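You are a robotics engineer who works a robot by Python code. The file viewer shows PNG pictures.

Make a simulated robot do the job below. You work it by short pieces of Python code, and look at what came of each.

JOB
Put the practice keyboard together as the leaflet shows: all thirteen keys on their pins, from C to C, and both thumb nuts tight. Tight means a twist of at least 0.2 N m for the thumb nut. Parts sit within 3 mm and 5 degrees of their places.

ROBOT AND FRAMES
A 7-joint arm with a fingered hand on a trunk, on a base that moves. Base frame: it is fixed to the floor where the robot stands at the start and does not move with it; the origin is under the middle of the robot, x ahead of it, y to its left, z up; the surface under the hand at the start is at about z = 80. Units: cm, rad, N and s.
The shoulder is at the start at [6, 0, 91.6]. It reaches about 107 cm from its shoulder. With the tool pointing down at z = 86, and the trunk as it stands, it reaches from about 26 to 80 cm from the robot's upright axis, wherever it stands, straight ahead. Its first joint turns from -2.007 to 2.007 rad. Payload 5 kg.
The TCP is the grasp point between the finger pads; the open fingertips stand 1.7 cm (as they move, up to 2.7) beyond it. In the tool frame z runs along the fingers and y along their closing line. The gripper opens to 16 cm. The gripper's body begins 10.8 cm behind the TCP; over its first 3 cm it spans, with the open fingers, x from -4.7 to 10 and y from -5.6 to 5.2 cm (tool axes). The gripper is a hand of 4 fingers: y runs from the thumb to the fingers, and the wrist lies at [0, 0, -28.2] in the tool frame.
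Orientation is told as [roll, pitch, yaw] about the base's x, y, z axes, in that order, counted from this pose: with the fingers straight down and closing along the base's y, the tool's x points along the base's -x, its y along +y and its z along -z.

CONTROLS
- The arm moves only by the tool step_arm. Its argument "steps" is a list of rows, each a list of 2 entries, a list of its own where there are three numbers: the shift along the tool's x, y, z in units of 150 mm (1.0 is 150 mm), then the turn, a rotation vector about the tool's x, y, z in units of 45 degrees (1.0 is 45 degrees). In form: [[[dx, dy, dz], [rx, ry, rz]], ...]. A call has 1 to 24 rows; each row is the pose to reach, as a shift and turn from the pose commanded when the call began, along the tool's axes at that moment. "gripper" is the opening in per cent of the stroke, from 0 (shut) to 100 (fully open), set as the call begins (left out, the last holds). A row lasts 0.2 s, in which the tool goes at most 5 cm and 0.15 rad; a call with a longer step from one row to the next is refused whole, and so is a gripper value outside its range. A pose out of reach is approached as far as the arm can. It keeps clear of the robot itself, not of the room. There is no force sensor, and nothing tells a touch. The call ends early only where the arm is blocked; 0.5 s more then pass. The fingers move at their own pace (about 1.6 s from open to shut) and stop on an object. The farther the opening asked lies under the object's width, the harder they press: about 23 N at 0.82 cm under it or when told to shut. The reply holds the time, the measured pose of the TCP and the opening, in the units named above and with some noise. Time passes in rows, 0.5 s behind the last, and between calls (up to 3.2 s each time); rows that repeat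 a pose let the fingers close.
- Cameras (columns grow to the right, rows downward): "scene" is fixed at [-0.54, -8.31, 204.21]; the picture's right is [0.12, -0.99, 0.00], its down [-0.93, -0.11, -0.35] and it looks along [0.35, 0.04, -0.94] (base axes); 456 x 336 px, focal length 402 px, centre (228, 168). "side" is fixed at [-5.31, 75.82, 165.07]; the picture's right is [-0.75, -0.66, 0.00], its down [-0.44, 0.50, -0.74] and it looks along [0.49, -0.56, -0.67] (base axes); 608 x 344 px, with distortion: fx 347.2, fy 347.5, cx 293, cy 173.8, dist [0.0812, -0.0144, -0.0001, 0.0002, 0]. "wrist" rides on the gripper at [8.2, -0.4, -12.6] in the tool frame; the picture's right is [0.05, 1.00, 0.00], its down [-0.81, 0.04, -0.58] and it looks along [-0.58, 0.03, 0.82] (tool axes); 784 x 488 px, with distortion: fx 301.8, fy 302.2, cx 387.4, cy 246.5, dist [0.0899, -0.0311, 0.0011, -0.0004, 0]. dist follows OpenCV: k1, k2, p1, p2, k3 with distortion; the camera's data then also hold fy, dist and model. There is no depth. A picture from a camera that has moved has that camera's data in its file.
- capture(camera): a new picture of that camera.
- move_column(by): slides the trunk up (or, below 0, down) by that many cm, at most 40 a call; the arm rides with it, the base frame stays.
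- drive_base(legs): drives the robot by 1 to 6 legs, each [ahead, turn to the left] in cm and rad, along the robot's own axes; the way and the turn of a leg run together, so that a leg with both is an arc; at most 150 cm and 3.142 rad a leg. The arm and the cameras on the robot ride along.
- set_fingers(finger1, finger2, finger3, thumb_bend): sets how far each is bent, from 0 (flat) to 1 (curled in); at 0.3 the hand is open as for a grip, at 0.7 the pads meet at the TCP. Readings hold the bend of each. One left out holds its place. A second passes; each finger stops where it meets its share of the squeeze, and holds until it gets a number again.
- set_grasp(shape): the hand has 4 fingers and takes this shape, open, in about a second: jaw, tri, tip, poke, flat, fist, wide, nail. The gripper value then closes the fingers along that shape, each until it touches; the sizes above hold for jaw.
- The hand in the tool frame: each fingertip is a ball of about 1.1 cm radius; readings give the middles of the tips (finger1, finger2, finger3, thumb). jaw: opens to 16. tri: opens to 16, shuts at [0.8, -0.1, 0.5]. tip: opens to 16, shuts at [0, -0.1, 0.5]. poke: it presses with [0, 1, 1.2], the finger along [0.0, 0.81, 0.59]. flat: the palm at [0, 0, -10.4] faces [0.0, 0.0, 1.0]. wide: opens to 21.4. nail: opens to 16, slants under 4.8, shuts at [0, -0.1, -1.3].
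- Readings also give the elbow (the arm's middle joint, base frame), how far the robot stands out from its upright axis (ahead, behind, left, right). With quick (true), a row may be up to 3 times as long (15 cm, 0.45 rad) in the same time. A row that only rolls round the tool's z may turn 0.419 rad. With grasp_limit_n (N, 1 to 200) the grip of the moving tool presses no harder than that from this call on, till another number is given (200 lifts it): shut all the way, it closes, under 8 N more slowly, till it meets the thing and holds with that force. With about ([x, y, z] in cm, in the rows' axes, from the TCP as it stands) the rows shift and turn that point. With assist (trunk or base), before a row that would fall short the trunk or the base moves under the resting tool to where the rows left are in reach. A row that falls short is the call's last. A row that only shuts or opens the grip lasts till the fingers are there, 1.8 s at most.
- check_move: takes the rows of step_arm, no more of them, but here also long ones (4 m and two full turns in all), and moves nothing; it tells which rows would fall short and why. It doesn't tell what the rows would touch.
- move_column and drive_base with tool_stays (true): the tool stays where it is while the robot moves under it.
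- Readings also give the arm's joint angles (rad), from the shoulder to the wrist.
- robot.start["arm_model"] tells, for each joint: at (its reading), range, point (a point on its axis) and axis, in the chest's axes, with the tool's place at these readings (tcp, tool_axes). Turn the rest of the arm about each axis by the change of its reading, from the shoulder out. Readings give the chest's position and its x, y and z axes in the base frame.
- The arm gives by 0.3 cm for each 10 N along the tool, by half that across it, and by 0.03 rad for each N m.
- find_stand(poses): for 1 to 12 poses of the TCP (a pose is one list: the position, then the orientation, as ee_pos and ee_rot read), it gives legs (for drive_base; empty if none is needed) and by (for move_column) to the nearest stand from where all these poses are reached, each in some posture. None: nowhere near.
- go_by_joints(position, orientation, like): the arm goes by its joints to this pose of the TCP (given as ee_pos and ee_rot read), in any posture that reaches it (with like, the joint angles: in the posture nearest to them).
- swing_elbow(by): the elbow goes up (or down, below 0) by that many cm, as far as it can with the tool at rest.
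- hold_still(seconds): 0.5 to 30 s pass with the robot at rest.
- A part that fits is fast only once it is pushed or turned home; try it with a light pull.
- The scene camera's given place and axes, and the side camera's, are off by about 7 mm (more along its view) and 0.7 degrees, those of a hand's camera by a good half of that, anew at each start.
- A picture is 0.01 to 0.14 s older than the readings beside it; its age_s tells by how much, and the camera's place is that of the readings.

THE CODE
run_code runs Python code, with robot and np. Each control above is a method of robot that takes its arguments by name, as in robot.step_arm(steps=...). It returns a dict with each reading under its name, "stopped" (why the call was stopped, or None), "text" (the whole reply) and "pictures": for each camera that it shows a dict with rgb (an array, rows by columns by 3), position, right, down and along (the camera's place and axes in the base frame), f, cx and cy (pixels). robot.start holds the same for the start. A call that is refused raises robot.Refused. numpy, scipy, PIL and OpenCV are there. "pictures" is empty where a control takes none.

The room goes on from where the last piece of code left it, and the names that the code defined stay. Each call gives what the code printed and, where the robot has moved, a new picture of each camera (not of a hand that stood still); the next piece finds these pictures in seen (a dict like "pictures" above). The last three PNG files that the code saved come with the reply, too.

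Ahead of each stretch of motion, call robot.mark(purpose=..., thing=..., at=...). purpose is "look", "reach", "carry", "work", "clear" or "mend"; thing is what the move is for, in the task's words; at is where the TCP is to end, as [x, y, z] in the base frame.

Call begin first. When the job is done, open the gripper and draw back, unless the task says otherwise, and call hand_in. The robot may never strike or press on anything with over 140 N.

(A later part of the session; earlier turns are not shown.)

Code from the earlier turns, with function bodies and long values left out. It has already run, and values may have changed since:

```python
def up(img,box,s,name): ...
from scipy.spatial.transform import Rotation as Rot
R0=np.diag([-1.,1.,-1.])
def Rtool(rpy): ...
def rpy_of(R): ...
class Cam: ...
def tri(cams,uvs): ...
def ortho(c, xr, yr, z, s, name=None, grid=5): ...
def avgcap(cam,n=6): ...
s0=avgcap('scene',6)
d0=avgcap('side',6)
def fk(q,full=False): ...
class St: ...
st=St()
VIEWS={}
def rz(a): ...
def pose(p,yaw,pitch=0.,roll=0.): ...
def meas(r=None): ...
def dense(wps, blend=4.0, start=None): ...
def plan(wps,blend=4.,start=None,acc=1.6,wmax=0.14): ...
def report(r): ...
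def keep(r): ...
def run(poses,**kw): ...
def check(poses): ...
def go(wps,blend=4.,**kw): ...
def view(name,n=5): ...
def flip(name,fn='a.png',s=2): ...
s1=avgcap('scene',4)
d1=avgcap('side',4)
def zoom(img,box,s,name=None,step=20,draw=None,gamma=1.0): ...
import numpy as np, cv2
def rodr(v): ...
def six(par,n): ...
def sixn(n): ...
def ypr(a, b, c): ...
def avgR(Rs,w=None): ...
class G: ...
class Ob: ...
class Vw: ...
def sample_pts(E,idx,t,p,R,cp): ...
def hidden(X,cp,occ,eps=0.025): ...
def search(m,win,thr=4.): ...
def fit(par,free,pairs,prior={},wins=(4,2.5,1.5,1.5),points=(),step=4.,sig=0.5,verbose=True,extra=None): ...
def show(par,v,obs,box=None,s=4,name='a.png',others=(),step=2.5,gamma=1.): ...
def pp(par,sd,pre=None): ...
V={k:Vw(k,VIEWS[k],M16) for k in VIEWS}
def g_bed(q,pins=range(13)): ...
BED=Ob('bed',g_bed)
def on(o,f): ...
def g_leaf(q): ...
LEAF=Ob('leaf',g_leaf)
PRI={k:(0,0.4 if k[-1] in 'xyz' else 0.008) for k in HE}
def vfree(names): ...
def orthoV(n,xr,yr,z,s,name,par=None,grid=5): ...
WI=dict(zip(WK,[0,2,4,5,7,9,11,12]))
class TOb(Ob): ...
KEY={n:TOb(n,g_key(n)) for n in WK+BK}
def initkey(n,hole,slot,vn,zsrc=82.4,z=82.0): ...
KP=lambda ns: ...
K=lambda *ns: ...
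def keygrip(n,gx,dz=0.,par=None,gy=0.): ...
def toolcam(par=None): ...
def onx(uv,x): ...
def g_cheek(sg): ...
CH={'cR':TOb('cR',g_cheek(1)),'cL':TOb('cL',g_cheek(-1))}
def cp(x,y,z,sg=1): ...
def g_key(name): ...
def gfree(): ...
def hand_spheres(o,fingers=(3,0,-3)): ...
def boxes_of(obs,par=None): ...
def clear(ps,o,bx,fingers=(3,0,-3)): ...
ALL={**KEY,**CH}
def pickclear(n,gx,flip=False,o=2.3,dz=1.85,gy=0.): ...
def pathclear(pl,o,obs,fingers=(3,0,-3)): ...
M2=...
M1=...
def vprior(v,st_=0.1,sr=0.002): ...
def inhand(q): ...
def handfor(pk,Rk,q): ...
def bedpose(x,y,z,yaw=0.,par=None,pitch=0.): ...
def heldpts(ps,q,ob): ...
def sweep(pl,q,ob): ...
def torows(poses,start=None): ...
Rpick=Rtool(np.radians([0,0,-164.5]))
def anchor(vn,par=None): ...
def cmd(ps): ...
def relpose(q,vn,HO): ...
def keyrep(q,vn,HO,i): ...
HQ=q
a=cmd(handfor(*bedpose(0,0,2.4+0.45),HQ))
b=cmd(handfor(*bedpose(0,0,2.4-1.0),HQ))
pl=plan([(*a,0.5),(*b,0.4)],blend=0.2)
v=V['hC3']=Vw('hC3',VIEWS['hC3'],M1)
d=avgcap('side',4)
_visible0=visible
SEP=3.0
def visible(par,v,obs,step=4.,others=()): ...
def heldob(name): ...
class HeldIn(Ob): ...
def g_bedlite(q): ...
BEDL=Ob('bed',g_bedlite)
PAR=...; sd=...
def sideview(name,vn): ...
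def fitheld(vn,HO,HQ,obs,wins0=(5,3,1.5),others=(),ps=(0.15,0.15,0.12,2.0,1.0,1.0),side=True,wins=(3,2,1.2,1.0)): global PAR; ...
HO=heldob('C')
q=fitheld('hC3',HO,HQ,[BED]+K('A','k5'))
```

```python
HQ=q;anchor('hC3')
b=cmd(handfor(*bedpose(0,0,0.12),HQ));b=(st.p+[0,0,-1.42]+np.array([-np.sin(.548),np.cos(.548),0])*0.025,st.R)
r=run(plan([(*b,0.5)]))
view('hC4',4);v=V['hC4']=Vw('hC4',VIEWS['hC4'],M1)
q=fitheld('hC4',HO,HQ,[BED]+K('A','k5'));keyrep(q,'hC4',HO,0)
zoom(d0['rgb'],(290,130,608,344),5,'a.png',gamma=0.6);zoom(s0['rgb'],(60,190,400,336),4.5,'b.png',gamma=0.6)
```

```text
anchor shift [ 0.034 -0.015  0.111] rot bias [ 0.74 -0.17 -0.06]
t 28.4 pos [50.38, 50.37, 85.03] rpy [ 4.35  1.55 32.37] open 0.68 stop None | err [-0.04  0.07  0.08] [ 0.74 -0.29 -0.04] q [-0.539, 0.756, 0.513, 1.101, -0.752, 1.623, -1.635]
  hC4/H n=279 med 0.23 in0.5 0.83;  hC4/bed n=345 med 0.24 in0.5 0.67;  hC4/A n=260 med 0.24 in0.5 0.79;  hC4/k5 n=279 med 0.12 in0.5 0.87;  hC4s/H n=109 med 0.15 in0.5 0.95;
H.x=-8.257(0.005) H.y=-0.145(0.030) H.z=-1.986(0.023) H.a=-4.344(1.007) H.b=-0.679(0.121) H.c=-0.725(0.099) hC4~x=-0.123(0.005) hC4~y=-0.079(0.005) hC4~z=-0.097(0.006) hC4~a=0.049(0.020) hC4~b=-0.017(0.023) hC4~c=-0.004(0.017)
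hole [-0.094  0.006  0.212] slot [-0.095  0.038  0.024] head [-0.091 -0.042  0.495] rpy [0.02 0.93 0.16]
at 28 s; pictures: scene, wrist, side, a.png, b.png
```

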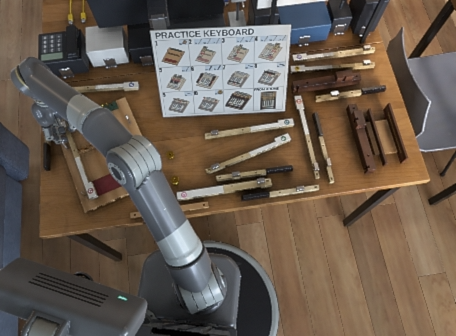

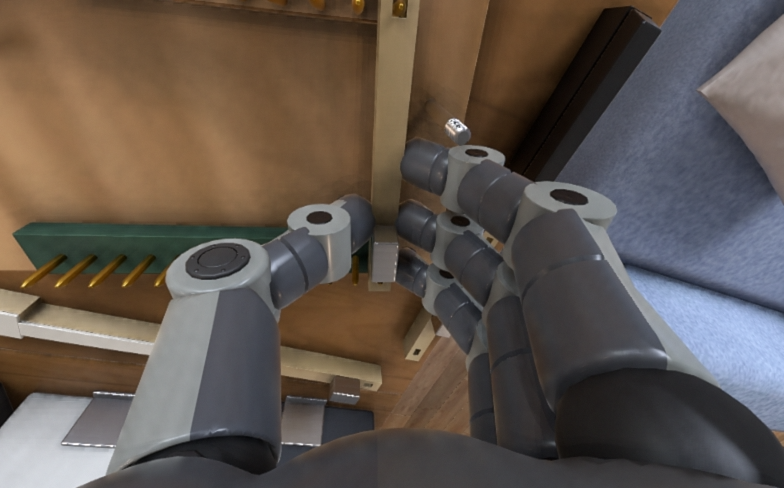

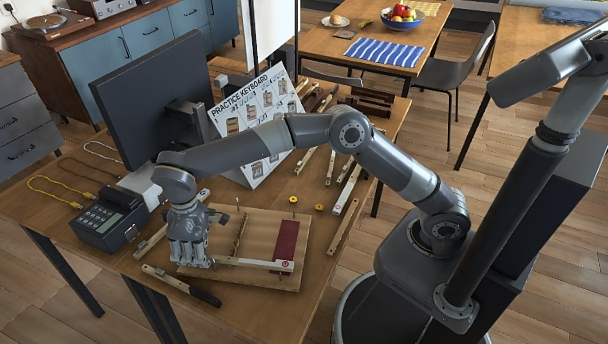

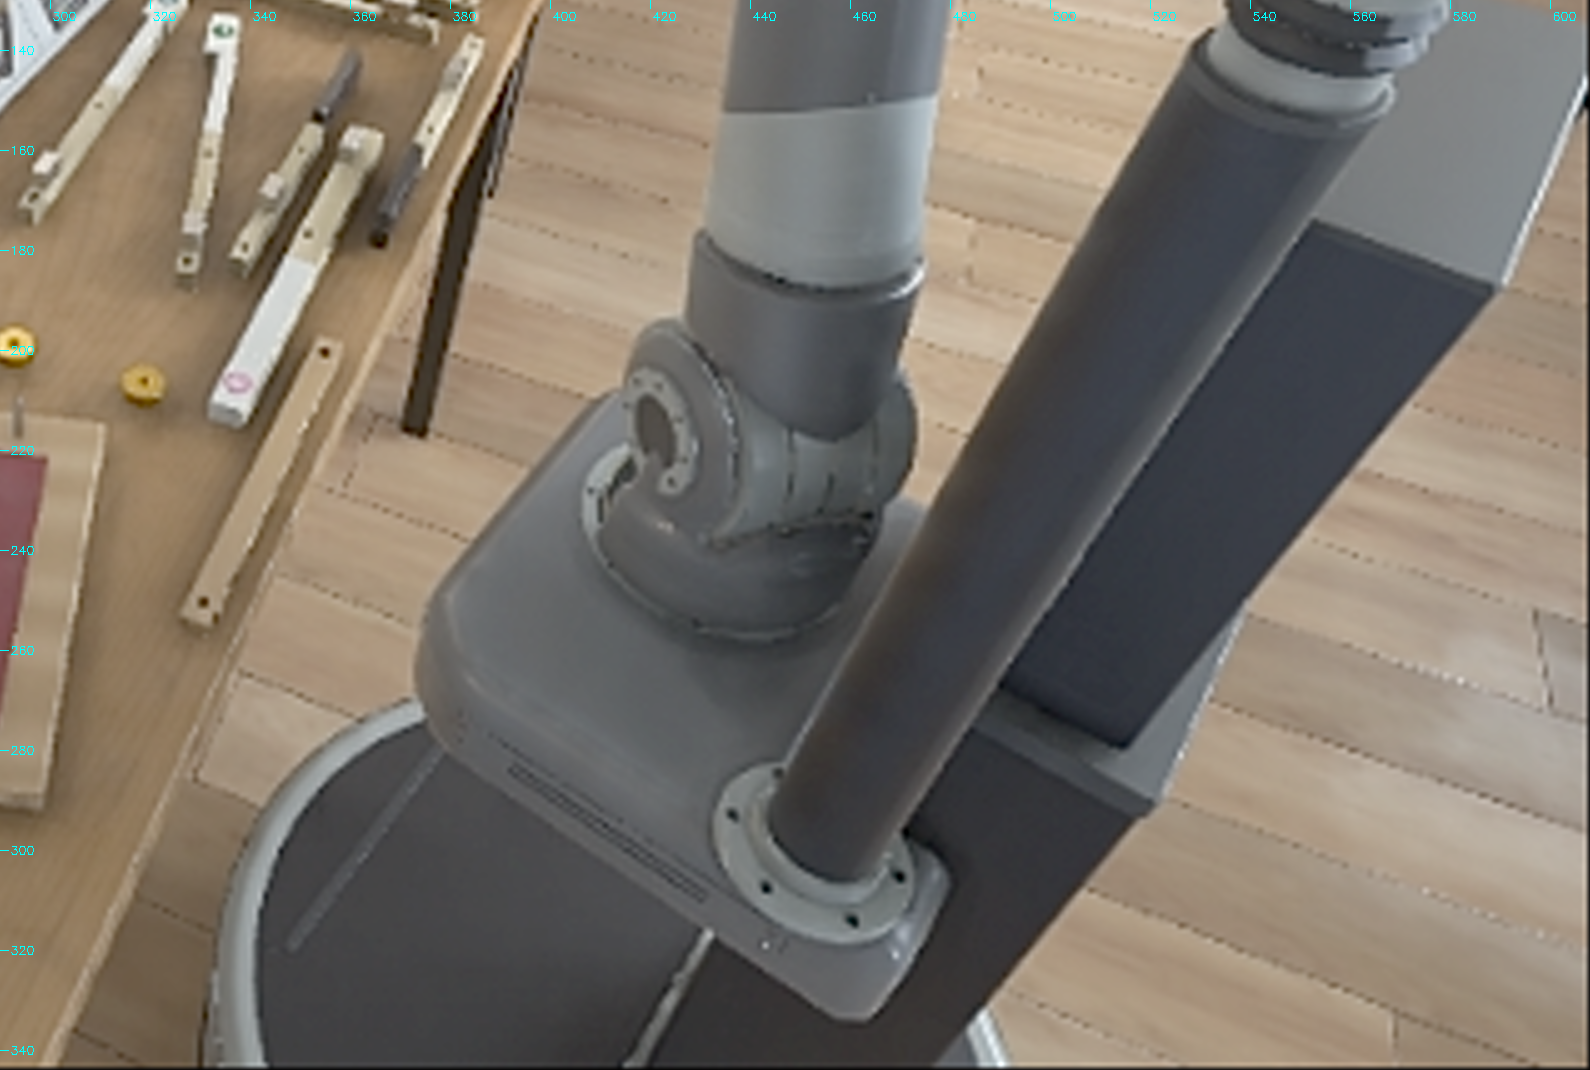

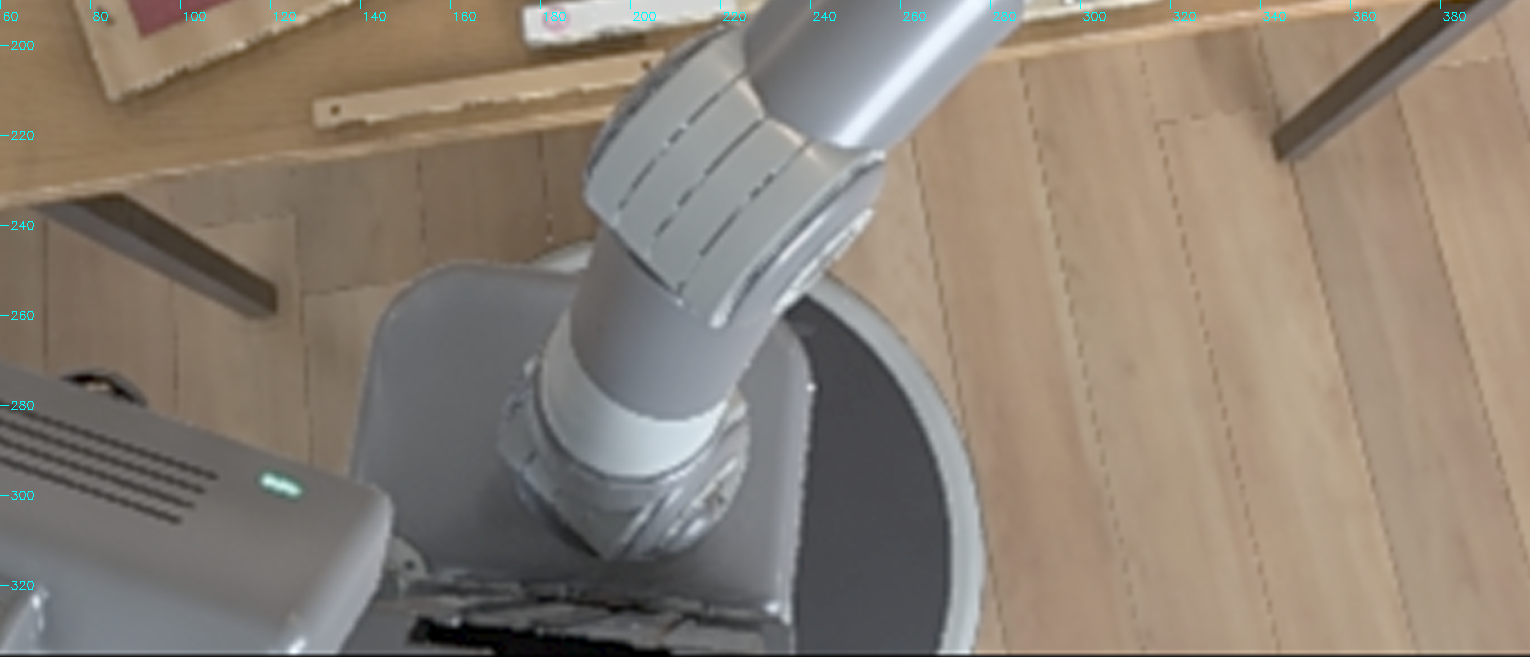

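```python
PAR['b_ph2']=2.3
def g_rail(q):
    g=G();L=q['r_d']/2+q['r_e'];g.box(-L,L,-q['r_w']/2,q['r_w']/2,0,q['r_t'])
    for s_ in(-1,1):g.circle(s_*q['r_d']/2,0,q['r_t'],q['r_r'],1.5,8)
    return g
RAIL=TOb('rail',g_rail);PAR.update(r_d=21.85,r_e=1.2,r_w=2.0,r_t=1.0,r_r=0.38)
a=V['sd0'].cam(PAR).onz((330.7,250.4),81);b=V['sd0'].cam(PAR).onz((354.9,200.4),81);print(a,b,np.linalg.norm(a-b))
PAR.update({'rail.x':(a+b)[0]/2,'rail.y':(a+b)[1]/2,'rail.c':np.arctan2(*(a-b)[1::-1])})
PAR,sd=fit(PAR,KP(['rail'])+['r_e','r_w','r_t'],[(V['sd0'],[RAIL]),(V['K2'],[RAIL])],{},wins=(3,2,1.2),step=2);pp(PAR,sd)
ALL['rail']=RAIL
SLOT=dict(WI)
def bedboxes(seated):
    pb,Rb=BED.T(PAR);q=PAR;B=[]
    for i in range(13):
        for x in(0,q['b_d']):B.append((x-.1,-i*q['b_p']-.1,0,x+.1,-i*q['b_p']+.1,2.4))
    out=[('pins',pb,Rb,np.array(B)),('stud',pb,Rb,np.array([(q['b_sx']-.3,y-.3,-1.3,q['b_sx']+.3,y+.3,q['b_sh']) for y in(q['b_sy0'],q['b_sy1'])])),('rails',pb,Rb,np.array([(-.33,-18,-1.2,.33,.7,0),(10.4,-18,-1.2,12.9,.7,0)]))]
    for n in seated: out.append((n,pb+Rb@[0,-SLOT[n]*q['b_p'],0],Rb,KEY[n].geo(q)[1]))
    return out
def placeclear(n,i,gx,flip,seated,zb=1.7,o=1.8,dz=1.95,gy=0.):
    p,R=bedpose(gx,-i*PAR['b_p']+gy,zb+dz);R=R@(rz(np.pi) if flip else np.eye(3))@R0
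    return clear((p,R),o,bedboxes(seated))
def pickclear(n,gx,flip=False,o=2.3,dz=1.9,gy=0.):
    ps=keygrip(n,gx,dz,gy=gy)
    if flip: ps=(ps[0],rz(np.pi)@ps[1])
    return clear(ps,o,boxes_of([ALL[m] for m in ALL if m!=n and m not in gone]))
mn=lambda d:min([v[0] for v in d.values()]+[1.0])
def scan(n,i,seated,xs=np.arange(-10,9.6,0.5),dz=1.9):
    w=2.27 if n=='C2' else 1.25;c=-0.49 if n=='C2' else 0
    for fl in(0,1):
        s_=''
        for gx in xs:
            pk=max((mn(pickclear(n,gx,fl,w+0.9,dz,gy=c+gy)),gy) for gy in(-0.3,0,0.3));pc=mn(placeclear(n,i,gx,fl,seated,o=w+0.5,dz=dz+0.05,gy=c))
            if pk[0]>-0.15 and pc>-0.15: s_+=' %g(%.2f/%.2f)'%(gx,pk[0],pc)
        print(n,i,'flip',fl,s_)
gone=['C'];seated=['C']
for n in ['E','D','F','G','A','B','C2']:
    scan(n,SLOT[n],seated);gone.append(n);seated.append(n)
for n,i in [('k2',10),('k3',8),('k1',6),('k4',3),('k5',1)]:
    SLOT[n]=i;scan(n,i,seated);gone.append(n);seated.append(n)
gone=['C'];seated=['C']
cs_=V['sc0'].cam(PAR);print('legs',cs_.onz((120,258),0),cs_.onz((345,223),0),'plate',cs_.onz([(160,249),(144,265),(239,270),(235,328)],80),'side plate',V['sd0'].cam(PAR).onz([(378,252),(415,207)],81.7))
```

```text
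[25.48720056 23.63509085 81.        ] [31.08834563  2.60509828 81.        ] 21.763120501947196
  sd0/rail n=116 med 0.19 in0.5 0.80;  K2/rail n=155 med 0.08 in0.5 0.77;
rail.x=28.241(0.012) rail.y=13.087(0.034) rail.c=104.711(0.042) r_e=1.388(0.047) r_w=1.963(0.010) r_t=1.036(0.015)
E 4 flip 0  -10(-0.11/1.00) -9.5(-0.12/1.00) -9(-0.09/1.00) -8.5(-0.06/1.00) -8(-0.03/1.00) -7.5(-0.04/1.00) -7(-0.07/1.00) -6.5(-0.10/1.00) -6(-0.13/1.00) -5.5(-0.12/1.00) -5(-0.10/0.97) 7(-0.01/0.68) 7.5(0.34/0.25) 8(0.62/-0.10) 9.5(0.55/-0.00)
E 4 flip 1 
D 2 flip 0 
D 2 flip 1  1(0.06/0.01) 1.5(0.06/0.17) 2(0.06/0.12) 4(0.06/0.12)
F 5 flip 0  -10(1.00/0.19) -9.5(1.00/0.19) -9(1.00/0.19) -8.5(1.00/0.19) -8(1.00/0.19) -7.5(1.00/0.19) -7(1.00/0.19) -6.5(1.00/0.19) -6(1.00/0.19) -5.5(1.00/0.19) -5(1.00/0.19) -4.5(1.00/0.19) -4(1.00/0.12) -2(0.98/0.12) -1.5(0.72/0.19) -1(0.30/0.01)
F 5 flip 1  -10(1.00/0.18) -9.5(1.00/0.18) -9(1.00/0.18) -8.5(1.00/0.18) -8(1.00/0.18) -7.5(1.00/0.18) -7(1.00/0.18) -6.5(1.00/0.18) -6(1.00/0.18) -5.5(1.00/0.18) -5(1.00/0.18) -4.5(1.00/0.18) -4(1.00/0.12) -2(1.00/0.12) -1.5(1.00/0.18) -1(1.00/0.01) 1(1.00/0.01) 1.5(0.93/0.18) 2(0.59/0.12) 4(0.01/0.12) 4.5(-0.08/0.18) 6(-0.11/0.18) 6.5(0.13/0.18) 7(0.02/0.02)
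G 7 flip 0  -10(1.00/0.19) -9.5(1.00/0.19) -9(1.00/0.20) -8.5(1.00/0.20) -8(1.00/0.20) -7.5(1.00/0.20) -7(1.00/0.20) -6.5(1.00/0.20) -6(1.00/0.20) -5.5(1.00/0.20) -5(1.00/0.20) -4.5(1.00/0.20) -4(1.00/0.12) -2(1.00/0.12) -1.5(1.00/0.20) -1(1.00/0.01) 1(1.00/0.01) 1.5(1.00/0.20) 2(1.00/0.12) 4(1.00/0.12)
G 7 flip 1  -10(1.00/0.17) -9.5(1.00/0.17) -9(1.00/0.17) -8.5(1.00/0.17) -8(1.00/0.17) -7.5(1.00/0.17) -7(1.00/0.17) -6.5(1.00/0.17) -6(1.00/0.17) -5.5(1.00/0.17) -5(1.00/0.17) -4.5(1.00/0.17) -4(1.00/0.12) -2(1.00/0.12) -1.5(1.00/0.17) -1(1.00/0.01) 1(1.00/0.01) 1.5(1.00/0.17) 2(1.00/0.12) 4(1.00/0.12) 4.5(1.00/0.17) 5(1.00/0.17) 5.5(1.00/0.17) 6(1.00/0.17) 6.5(1.00/0.17) 7(1.00/0.00)
A 9 flip 0  -10(1.00/0.19) -9.5(1.00/0.19) -9(1.00/0.20) -8.5(1.00/0.20) -8(1.00/0.20) -7.5(1.00/0.20) -7(1.00/0.20) -6.5(1.00/0.20) -6(1.00/0.20) -5.5(1.00/0.20) -5(1.00/0.20) -4.5(1.00/0.20) -4(1.00/0.12) -2(1.00/0.12) -1.5(1.00/0.20) -1(1.00/0.01) 1(1.00/0.01) 1.5(1.00/0.20) 2(1.00/0.12) 4(1.00/0.12)
A 9 flip 1  -10(1.00/0.17) -9.5(1.00/0.17) -9(1.00/0.17) -8.5(1.00/0.17) -8(1.00/0.17) -7.5(1.00/0.17) -7(1.00/0.17) -6.5(1.00/0.17) -6(1.00/0.17) -5.5(1.00/0.17) -5(1.00/0.17) -4.5(1.00/0.17) -4(1.00/0.12) -2(1.00/0.12) -1.5(1.00/0.17) -1(1.00/0.01) 1(1.00/0.01) 1.5(1.00/0.17) 2(1.00/0.12) 4(1.00/0.12) 4.5(1.00/0.17) 5(1.00/0.17) 5.5(1.00/0.17) 6(1.00/0.17) 6.5(1.00/0.17) 7(1.00/0.00)
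B 11 flip 0  -10(1.00/0.19) -9.5(1.00/0.19) -9(1.00/0.20) -8.5(1.00/0.20) -8(1.00/0.20) -7.5(1.00/0.20) -7(1.00/0.20) -6.5(1.00/0.20) -6(1.00/0.20) -5.5(1.00/0.20) -5(1.00/0.20) -4.5(1.00/0.20) -4(1.00/0.12) -2(1.00/0.12) -1.5(1.00/0.20) -1(1.00/0.11) 1(1.00/0.11) 1.5(1.00/0.20) 2(1.00/0.12) 4(1.00/0.05)
B 11 flip 1  -10(1.00/0.17) -9.5(1.00/0.17) -9(1.00/0.17) -8.5(1.00/0.17) -8(1.00/0.17) -7.5(1.00/0.17) -7(1.00/0.17) -6.5(1.00/0.17) -6(1.00/0.17) -5.5(1.00/0.17) -5(1.00/0.17) -4.5(1.00/0.17) -4(1.00/0.12) -2(1.00/0.12) -1.5(1.00/0.17) -1(1.00/0.01) 1.5(1.00/-0.07) 2(1.00/0.05) 4.5(1.00/-0.07) 5(1.00/0.05)
C2 12 flip 0 
C2 12 flip 1 
k2 10 flip 0  -10(1.00/0.17) -9.5(1.00/0.17) -9(1.00/0.17) -8.5(1.00/0.17) -8(1.00/0.17) -7.5(1.00/0.17) -7(1.00/0.17) -6.5(1.00/0.17) -6(1.00/0.17) -5.5(1.00/0.17) -5(1.00/0.17) -4.5(1.00/0.17) -4(1.00/0.12) -2(1.00/0.12) -1.5(1.00/0.17) -1(1.00/0.01) 1(1.00/0.01) 1.5(1.00/0.17) 2(1.00/0.12) 4(1.00/0.12)
k2 10 flip 1  -10(1.00/0.18) -9.5(1.00/0.18) -9(1.00/0.18) -8.5(1.00/0.18) -8(1.00/0.18) -7.5(1.00/0.18) -7(1.00/0.18) -6.5(1.00/0.18) -6(1.00/0.18) -5.5(1.00/0.18) -5(1.00/0.18) -4.5(1.00/0.18) -4(1.00/0.12) -2(1.00/0.12) -1.5(1.00/0.18) -1(1.00/0.01) 1(1.00/0.01) 1.5(1.00/0.18) 2(1.00/0.12) 4(1.00/0.12)
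k3 8 flip 0  -2(1.00/0.08) -1.5(1.00/0.17) -1(1.00/0.01) 1(1.00/0.01) 1.5(1.00/0.17) 2(1.00/0.12) 4(1.00/0.00)
k3 8 flip 1  1(1.00/0.01)
k1 6 flip 0  -2(1.00/0.08) -1.5(1.00/0.17) -1(1.00/0.01) 1(1.00/0.01) 1.5(1.00/0.17) 2(1.00/0.12) 4(1.00/0.00)
k1 6 flip 1  1(1.00/0.01)
k4 3 flip 0  -10(1.00/0.13) -9.5(1.00/0.13) -9(1.00/0.13) -8.5(1.00/0.13) -8(1.00/0.13) -7.5(1.00/0.13) -7(1.00/0.13) -6.5(1.00/0.13) -6(0.57/0.13) -5.5(0.12/0.13)
k4 3 flip 1  -10(1.00/0.15) -9.5(1.00/0.15) -9(0.61/0.15) -8.5(0.11/0.15)
k5 1 flip 0  -2(1.00/0.08) -1.5(1.00/0.17) -1(1.00/-0.13) 2(1.00/-0.13)
k5 1 flip 1  1(1.00/0.11)
legs [20.40993166 47.86168554  0.        ] [ 50.49407566 -63.70874382   0.        ] plate [[ 15.93506323  13.93059022  80.        ]
 [ 10.6746424   17.92913073  80.        ]
 [ 12.33768291 -10.72339147  80.        ]
 [ -3.90738089 -11.19939007  80.        ]] side plate [[14.90497811 15.74697909 81.7       ]
 [14.91054369 -6.77864853 81.7       ]]
at 28 s; pictures: none, as the robot has not moved
```

```python
zoom(s1['rgb'],(250,0,400,90),10,'a.png',gamma=0.6,step=10);zoom(d1['rgb'],(180,0,340,140),9,'b.png',gamma=0.6,step=10);zoom(V['w0'].img,(230,340,480,450),6,'c.png',gamma=0.6,step=10)
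```

```text
at 28 s; pictures: a.png, b.png, c.png
```

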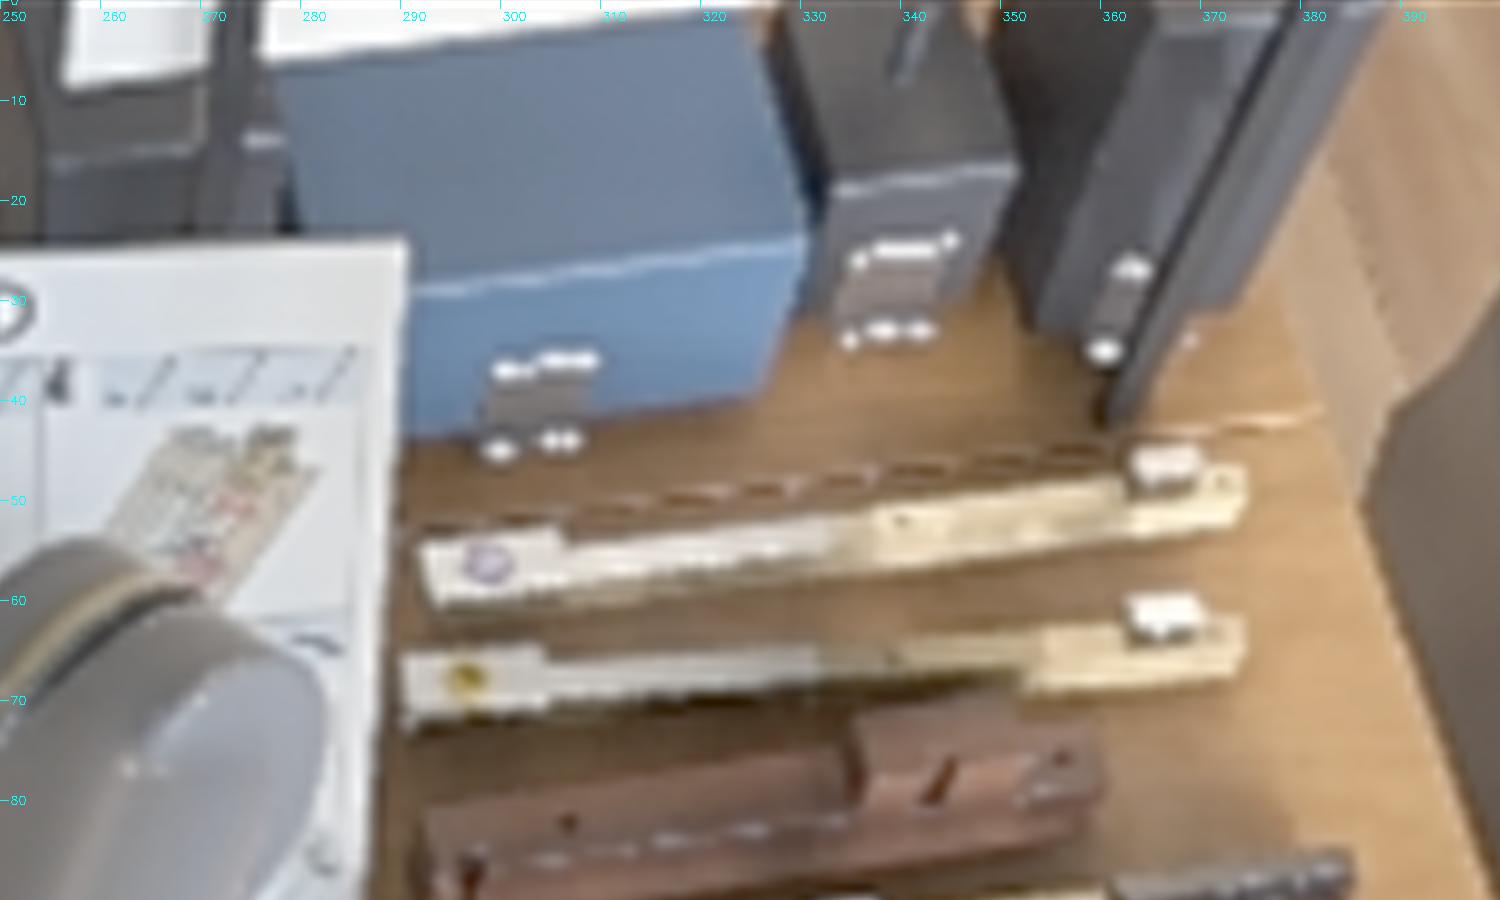

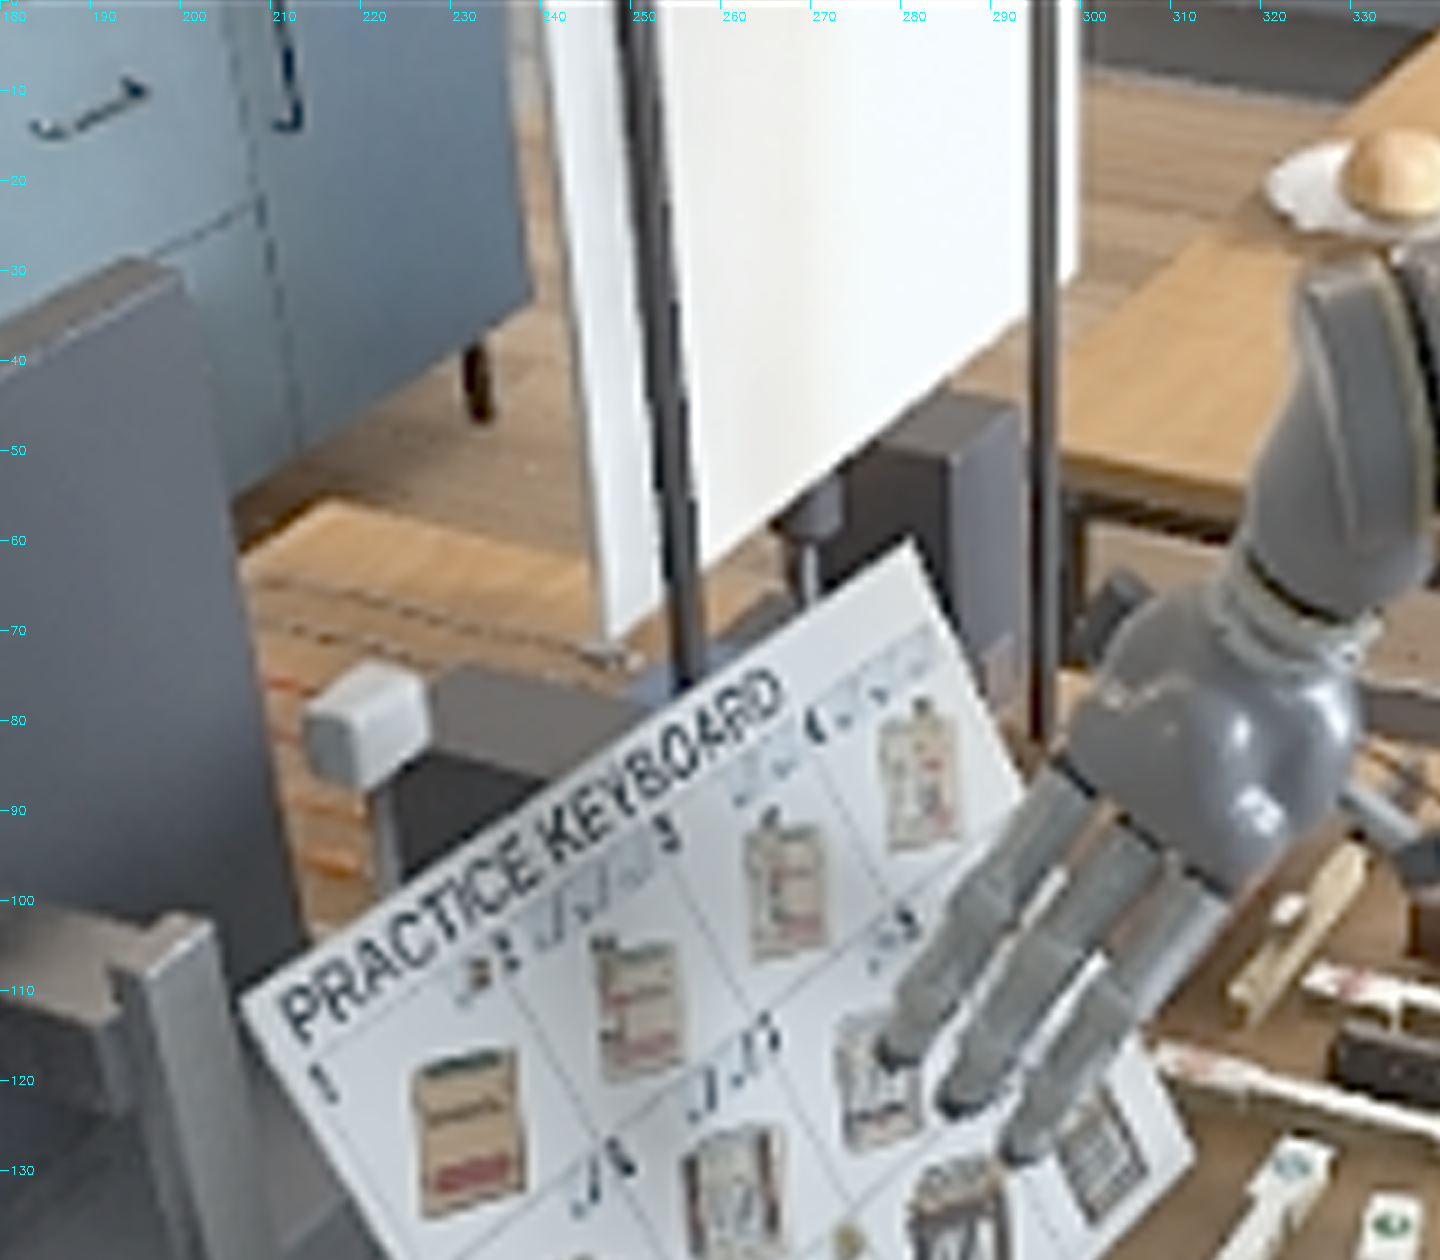

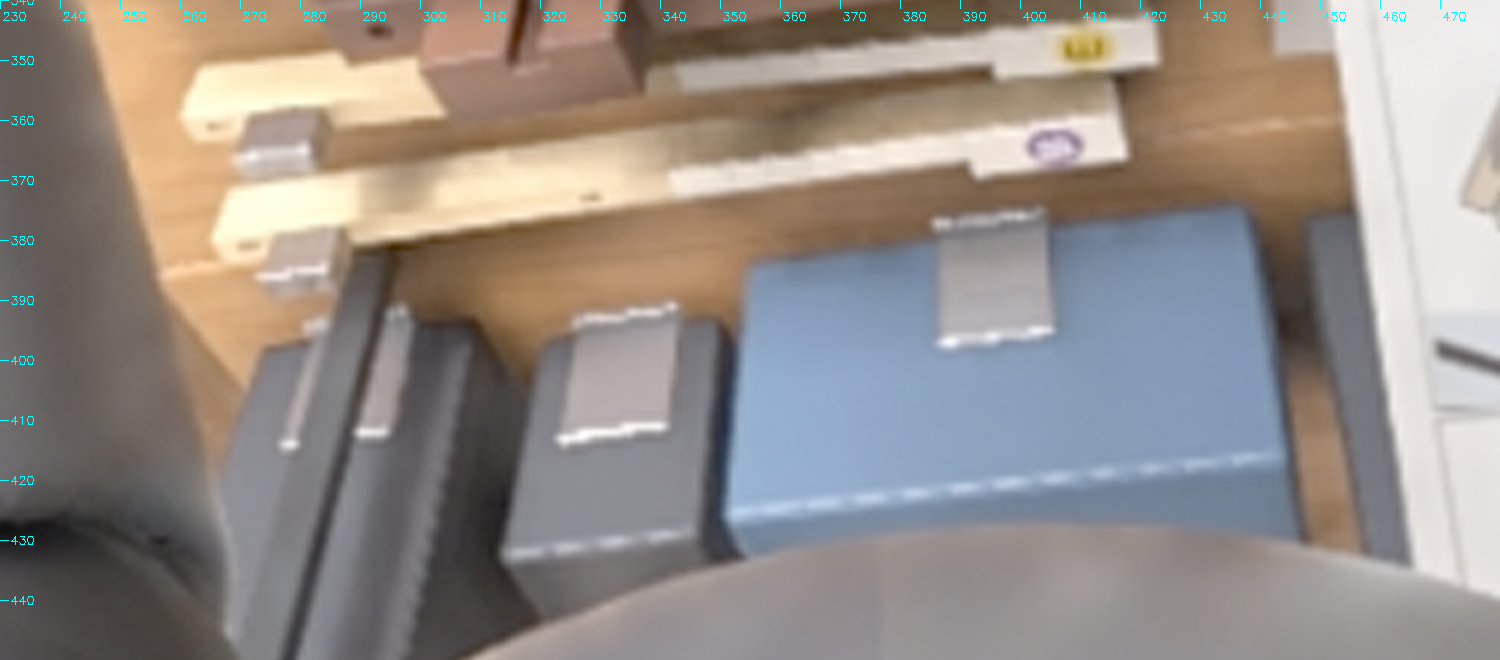

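```python
cS=V['sc1'].cam(PAR);cD=V['sd1'].cam(PAR);cW=V['w0'].cam(PAR)
print('pole R',tri([cS,cD,cW],[(362,42.5),(296,83.5),(292,381.5)]))
print('panel BL',tri([cS,cD],[(256.5,8.5),(247.5,71.5)]))
print('pole L',cW.onz((451,376),80))
print('blue',cW.onz([(355,384),(438,374)],80),tri([cS,cW],[(330.5,23.5),(351,426)]))
pB,RB=KEY['B'].T(PAR);pE,RE=KEY['E'].T(PAR)
for X in (tri([cS,cD,cW],[(362,42.5),(296,83.5),(292,381.5)])[0],tri([cS,cD],[(256.5,8.5),(247.5,71.5)])[0],*cW.onz([(355,384),(438,374)],80)): print(np.round(RB.T@(X-pB),1),np.round(RE.T@(X-pE),1))
def reach(p,base,h):
    x,y,a=base;sh=np.array([x+6*np.cos(a),y+6*np.sin(a),91.7+h]);w=np.array(p)+[0,0,28.2]-sh
    return round(np.linalg.norm(w),1),round(np.degrees(np.arctan2(w[1],w[0])-a))
a=np.radians(-20);d_=19.5;base=(d_*np.cos(a),d_*np.sin(a),a)
for n,gx in (('E',7.3),('D',1.5),('F',-1.5),('G',1.5),('A',1.5),('B',-1.5),('k4',-6),('k5',-1.5)): print(n,reach(keygrip(n,gx,1.9)[0],base,20))
print(reach(bedpose(7,-5.5,3.6)[0],base,20),reach(bedpose(-6,2.2,3.6)[0],base,20))
```

```text
pole R (array([ 99.96946506, -48.11039366,  79.19853901]), [array([-0.24,  0.04]), array([-0.13, -0.5 ]), array([-0.01, -1.15])])
panel BL (array([ 89.83400143,  -7.85887162, 103.39174746]), [array([-0.07, -0.33]), array([0.2 , 0.18])])
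pole L [ 95.53545441 -14.61955276  80.        ]
blue [[ 99.61094363 -34.62093282  80.        ]
 [ 95.02247367 -17.41534821  80.        ]] (array([ 99.87372007, -34.5247414 ,  88.00214254]), [array([ 0.41, -0.07]), array([ 0.74, -0.24])])
[10.   4.5 -0.8] [11.  10.9 -0.8]
[-31.5   5.4  23.4] [-30.4   8.8  23.4]
[-3.1  7.8  0. ] [-2.3 13.2  0. ]
[-20.9   7.9   0. ] [-20.  12.   0.]
E (np.float64(74.9), -10)
D (np.float64(37.5), -14)
F (np.float64(25.2), 18)
G (np.float64(33.9), 25)
A (np.float64(73.4), 73)
B (np.float64(74.7), -3)
k4 (np.float64(67.9), -17)
k5 (np.float64(70.3), 90)
(np.float64(60.6), 82) (np.float64(55.0), 96)
at 28 s; pictures: none, as the robot has not moved
```

```python
anchor('hC4')
robot.mark(purpose='clear',thing='key C',at=list(map(float,st.p+[0,0,20])))
r=run([(st.p,st.R)],gripper=14)
r=robot.move_column(by=20);keep(r);st.p=st.p+[0,0,20];report(r);print(r['text'])
view('aC',4);V['aC']=Vw('aC',VIEWS['aC'],M2)
SEAT={n:Ob('s'+n,g_key(n),parent=BED) for n in KEY}
def seatinit(n,i): PAR.update({'s%s.%s'%(n,k):0. for k in 'xyzabc'});PAR['s%s.y'%n]=-i*PAR['b_p']
seatinit('C',0)
PAR,sd=fit(PAR,vfree(['aC']),[(V['aC'],[BED]+K('A','k5'),[SEAT['C']])],PRI,wins=(4,2,1.3));pp(PAR,sd)
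PAR,sd=fit(PAR,['sC.x','sC.y','sC.c'],[(V['aC'],[SEAT['C']])],PRI,wins=(2,1.3));pp(PAR,sd)
show(PAR,V['aC'],[SEAT['C'],BED],name='a.png')
```

```text
anchor shift [-0.101 -0.014 -0.004] rot bias [ 0.76 -0.28 -0.06]
t 29.6 pos [50.37, 50.39, 85.0] rpy [ 4.53  1.66 32.49] open 2.07 stop None | err [0.05 0.11 0.06] [ 0.83 -0.1   0.07] q [-0.539, 0.757, 0.513, 1.1, -0.752, 1.625, -1.637]
t 32.7 pos [50.32, 50.45, 104.89] rpy [ 4.53  1.72 32.37] open 2.17 stop None | err [-0.    0.17 -0.05] [ 0.79 -0.05 -0.05] q [-0.532, 0.761, 0.531, 1.096, -0.768, 1.632, -1.634]
time: 32.7
ee_pos: [50.32, 50.45, 104.89]
ee_rot: [0.079, 0.03, 0.565]
opening: 2.17
shape: jaw
bend: [0.65, 0.64, 0.64, 0.65]
fingertips: [[2.96, 2.11, 0.62], [-0.01, 2.23, 0.66], [-3.04, 2.11, 0.69], [-0.01, -2.36, 0.39]]
joint angles: [-0.532, 0.761, 0.531, 1.096, -0.768, 1.632, -1.634]
elbow: [30.34, 16.48, 136.97]
trunk travel left (down, up): [-72.5, 26.5]
robot x, y, heading: [0.2, 0.17, 0.0]
stands out: [58.3, 30.2, 58.5, 34.5]
chest position: [0.01, 0.04, 111.43]
chest axes: [[1.0, 0.0, 0.0], [0.0, 1.0, -0.0002], [0.0, 0.0002, 1.0]]
  aC/bed n=386 med 0.27 in0.5 0.71;  aC/A n=122 med 0.20 in0.5 0.81;  aC/k5 n=160 med 0.11 in0.5 0.92;
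aC~x=-0.013(0.025) aC~y=-0.027(0.027) aC~z=-0.076(0.020) aC~a=-0.015(0.058) aC~b=0.013(0.061) aC~c=0.018(0.030)
  aC/sC n=129 med 0.23 in0.5 0.85;
sC.x=-0.036(0.015) sC.y=-0.035(0.009) sC.c=0.229(0.094)
at 33 s; pictures: scene, wrist, side, a.png
```

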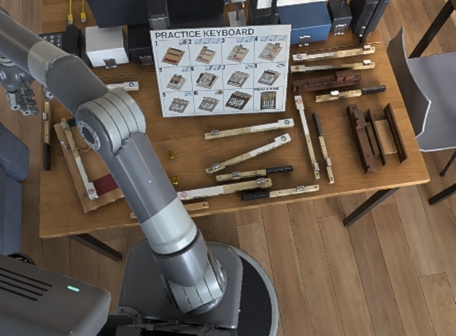

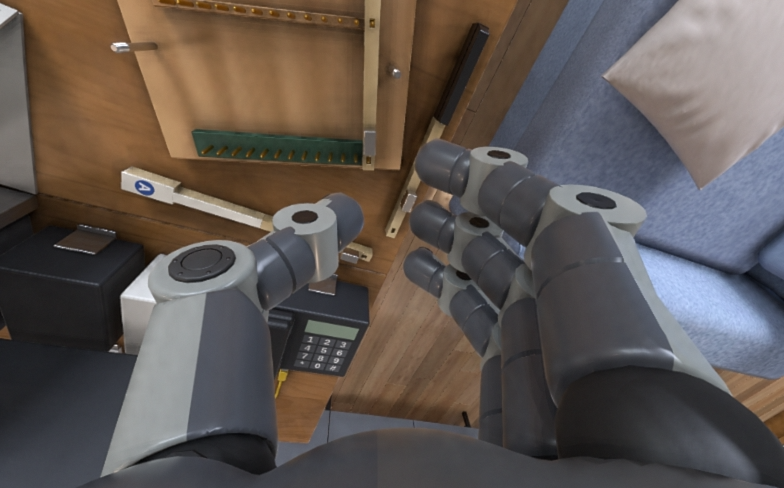

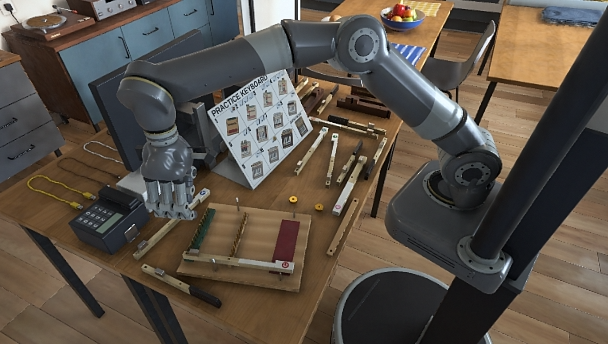

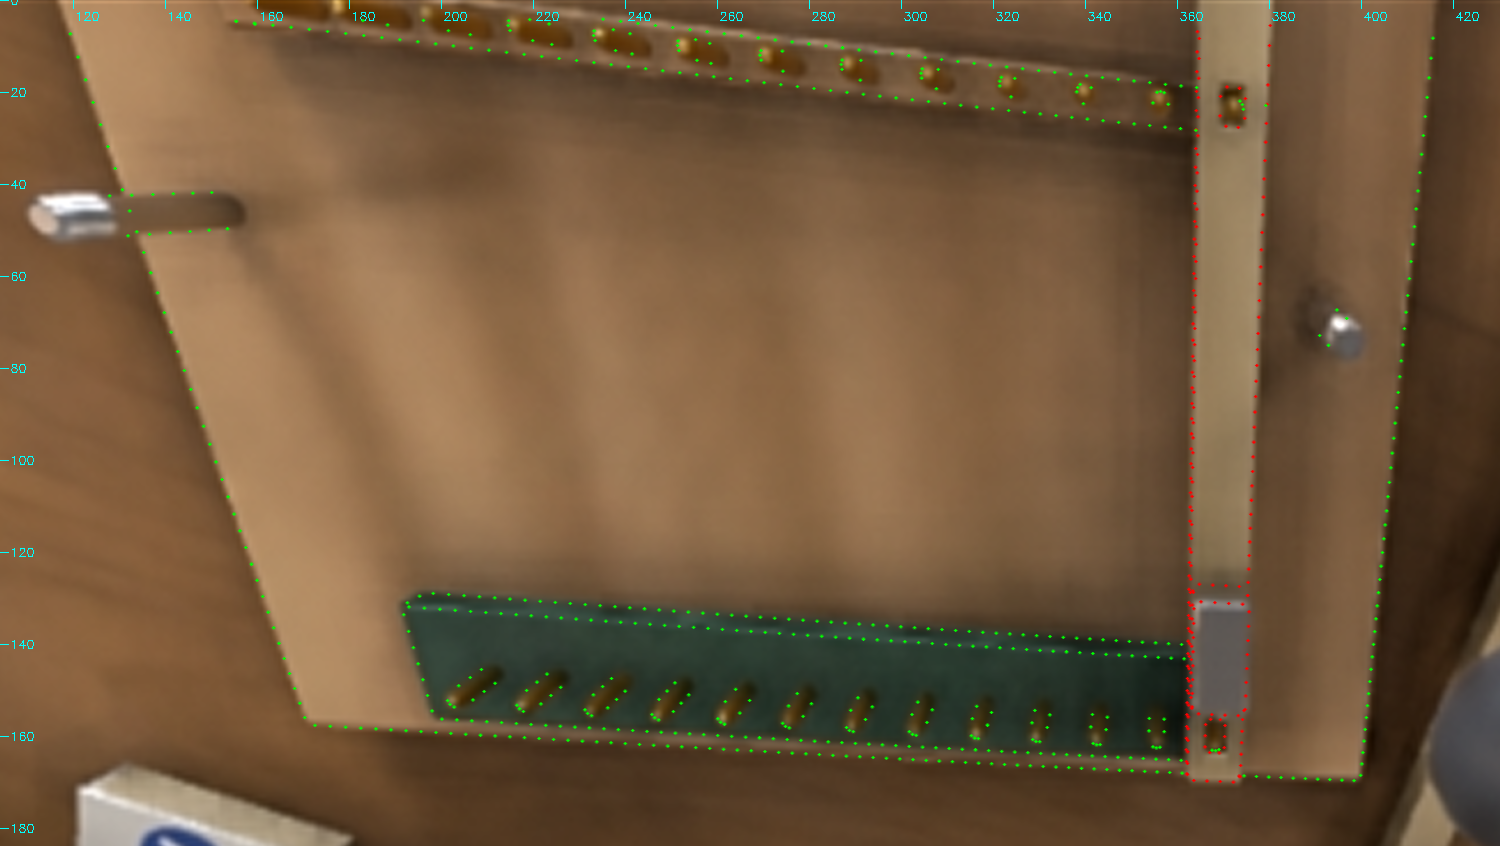

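```python
anchor('aC');st.dR=np.eye(3);seated=['C'];gone=['C']
GE=keygrip('E',7.3,1.9)
robot.mark(purpose='reach',thing='key E',at=list(map(float,GE[0])))
pl=plan([pose([53,12,101],-15),pose([57,-22,97],-58.7)],blend=12);check(pl)
r=run(pl)
def drive(legs,**kw):
    b0=np.array(st.last['robot x, y, heading']);r=robot.drive_base(legs=legs,**kw);keep(r);b1=np.array(r['robot x, y, heading'])
    if not kw.get('tool_stays'):
        Rd=rz(b1[2]-b0[2]);st.p=Rd@(st.p-[b0[0],b0[1],0])+[b1[0],b1[1],0];st.R=Rd@st.R
    report(r);print(b0,b1,r['stopped']);return r
r=drive([[0,-0.349],[19.5,0]]);print(r['text'])
view('pE0',4);V['pE0']=Vw('pE0',VIEWS['pE0'],M2)
```

```text
anchor shift [ 0.011  0.063 -0.085] rot bias [ 0.73 -0.1   0.02]
19 rows; check: every row is in reach
fingertips at the last pose, as now bent (base frame): [[57.3, -18.3, 95.9], [58.9, -20.8, 95.8], [60.4, -23.4, 95.7], [55.0, -23.2, 96.0]]
t 37.1 pos [56.91, -21.9, 96.4] rpy [  0.46   0.4  -58.61] open 2.17 stop None | err [-0.09  0.1  -0.6 ] [ 0.58 -0.18  0.08] q [0.431, 0.471, 0.028, 1.716, -0.307, 1.119, -1.257]
t 39.8 pos [64.35, -46.43, 96.35] rpy [  0.4    0.29 -78.27] open 2.17 stop None | err [ 0.18 -0.01 -0.65] [ 0.36 -0.33 -0.26] q [0.431, 0.471, 0.026, 1.712, -0.309, 1.121, -1.257]
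[0.2  0.17 0.  ] [17.9   -6.72  -0.337] None
time: 39.8
ee_pos: [64.35, -46.43, 96.35]
ee_rot: [0.007, 0.005, -1.366]
opening: 2.17
shape: jaw
bend: [0.65, 0.64, 0.64, 0.65]
fingertips: [[2.96, 2.11, 0.62], [-0.01, 2.23, 0.66], [-3.04, 2.11, 0.69], [-0.01, -2.36, 0.39]]
joint angles: [0.431, 0.471, 0.026, 1.712, -0.309, 1.121, -1.257]
elbow: [38.87, -23.16, 144.05]
trunk travel left (down, up): [-72.4, 26.6]
robot x, y, heading: [17.9, -6.72, -0.337]
stands out: [65.2, 30.2, 34.5, 34.5]
chest position: [18.05, -6.52, 111.56]
chest axes: [[0.9412, -0.3378, 0.0008], [0.3378, 0.9412, 0.0], [-0.0007, 0.0003, 1.0]]
at 40 s; pictures: scene, wrist, side
```

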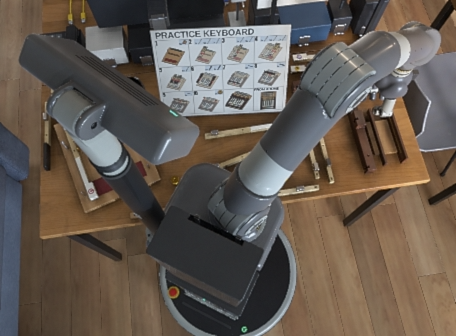

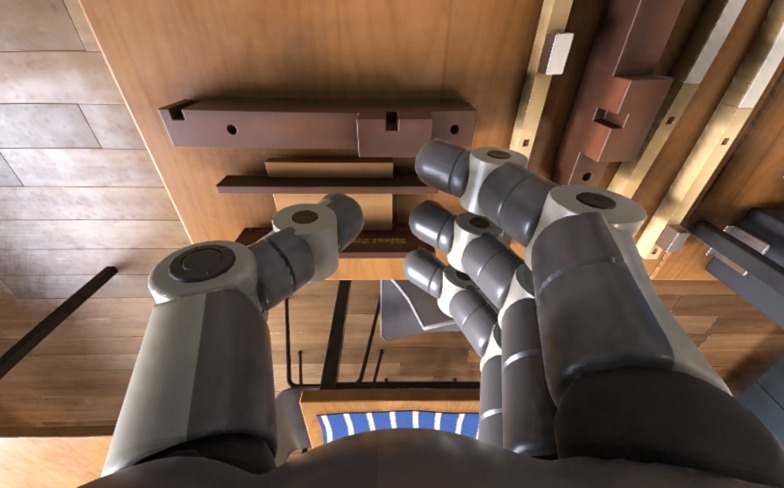

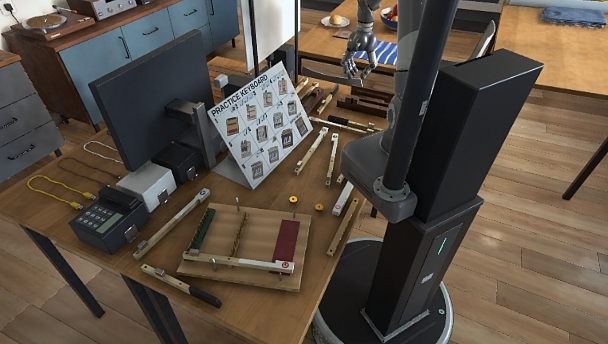

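```python
def anchor(vn,par=None):
    p,R=V[vn].hand(par or PAR);print('anchor shift',np.round(p-st.p,3),'rot',np.round(np.degrees(Rot.from_matrix(R@st.R.T).as_rotvec()),2));st.p,st.R=p,R;st.dR=np.eye(3)
def locate(vn,obs,others=(),wins=(6,3,1.5),free=()):
    global PAR
    PAR,sd=fit(PAR,vfree([vn]),[(V[vn],obs,others)],PRI,wins=wins,verbose=not free)
    if free:
        pr={k:(PAR[k],0.15 if k[-1]!='c' else 0.01) for k in KP(free)}
        PAR,sd=fit(PAR,vfree([vn])+KP(free),[(V[vn],obs,others)],{**PRI,**pr},wins=(2.5,1.5,1.2))
        print('moved',{k:round((PAR[k]-pr[k][0])*(57.3 if k[-1]=='c' else 1),2) for k in pr})
    pp(PAR,sd,vn);anchor(vn)
locate('pE0',[CH['cR'],CH['cL']]+K('k4','E','B'),free=['E','B','k4','cL'])
show(PAR,V['pE0'],[CH['cR'],CH['cL']]+K('k4','E','B'),(140,0,784,270),2.45,'a.png')
def rolled(ps,deg): return (ps[0],ps[1]@Rot.from_rotvec([-np.radians(deg),0,0]).as_matrix())   # + : thumb side lower
def pickpose(n,gx,flip=False,dz=1.88,gy=0.,roll=3.):
    ps=keygrip(n,gx,dz,gy=gy)
    if flip: ps=(ps[0],rz(np.pi)@ps[1])
    return rolled(ps,roll)
def pclear(ps,n,o): return clear(ps,o,boxes_of([ALL[m] for m in ALL if m!=n and m not in gone]))
print(np.degrees(rpy_of(pickpose('E',7.3)[1])))
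for gx in(7,7.3,7.6):print(gx,pclear(pickpose('E',gx),'E',2.2),placeclear('E',4,gx,0,seated,zb=1.6))
```

```text
pE0/cR n=184 med 0.12 in0.5 0.84;  pE0/cL n=102 med 0.48 in0.5 0.51;  pE0/k4 n=100 med 0.16 in0.5 0.91;  pE0/E n=67 med 0.07 in0.5 0.97;  pE0/B n=129 med 0.23 in0.5 0.84;
moved {'E.x': 0.0, 'E.y': 0.05, 'E.c': -0.1, 'B.x': 0.01, 'B.y': 0.01, 'B.c': -0.17, 'k4.x': -0.0, 'k4.y': -0.02, 'k4.c': -0.09, 'cL.x': 0.06, 'cL.y': -0.03, 'cL.c': 0.1}
pE0~x=0.160(0.017) pE0~y=0.028(0.020) pE0~z=-0.010(0.021) pE0~a=-0.008(0.095) pE0~b=0.052(0.057) pE0~c=-0.079(0.040)
anchor shift [ 0.301  0.009 -0.521] rot [ 0.27 -0.31 -0.4 ]
[  3.           0.         -78.83119281]
7 {'B': (0.43, '3'), 'cL': (-0.28, 'T')} {'pins': (0.65, '3'), 'C': (0.65, '3')}
7.3 {'B': (0.45, '3'), 'cL': (0.01, 'T')} {'pins': (0.39, '3'), 'C': (0.65, '3')}
7.6 {'B': (0.47, '3'), 'cL': (0.3, 'T')} {'pins': (0.14, '3'), 'C': (0.65, '3')}
at 40 s; pictures: a.png
```

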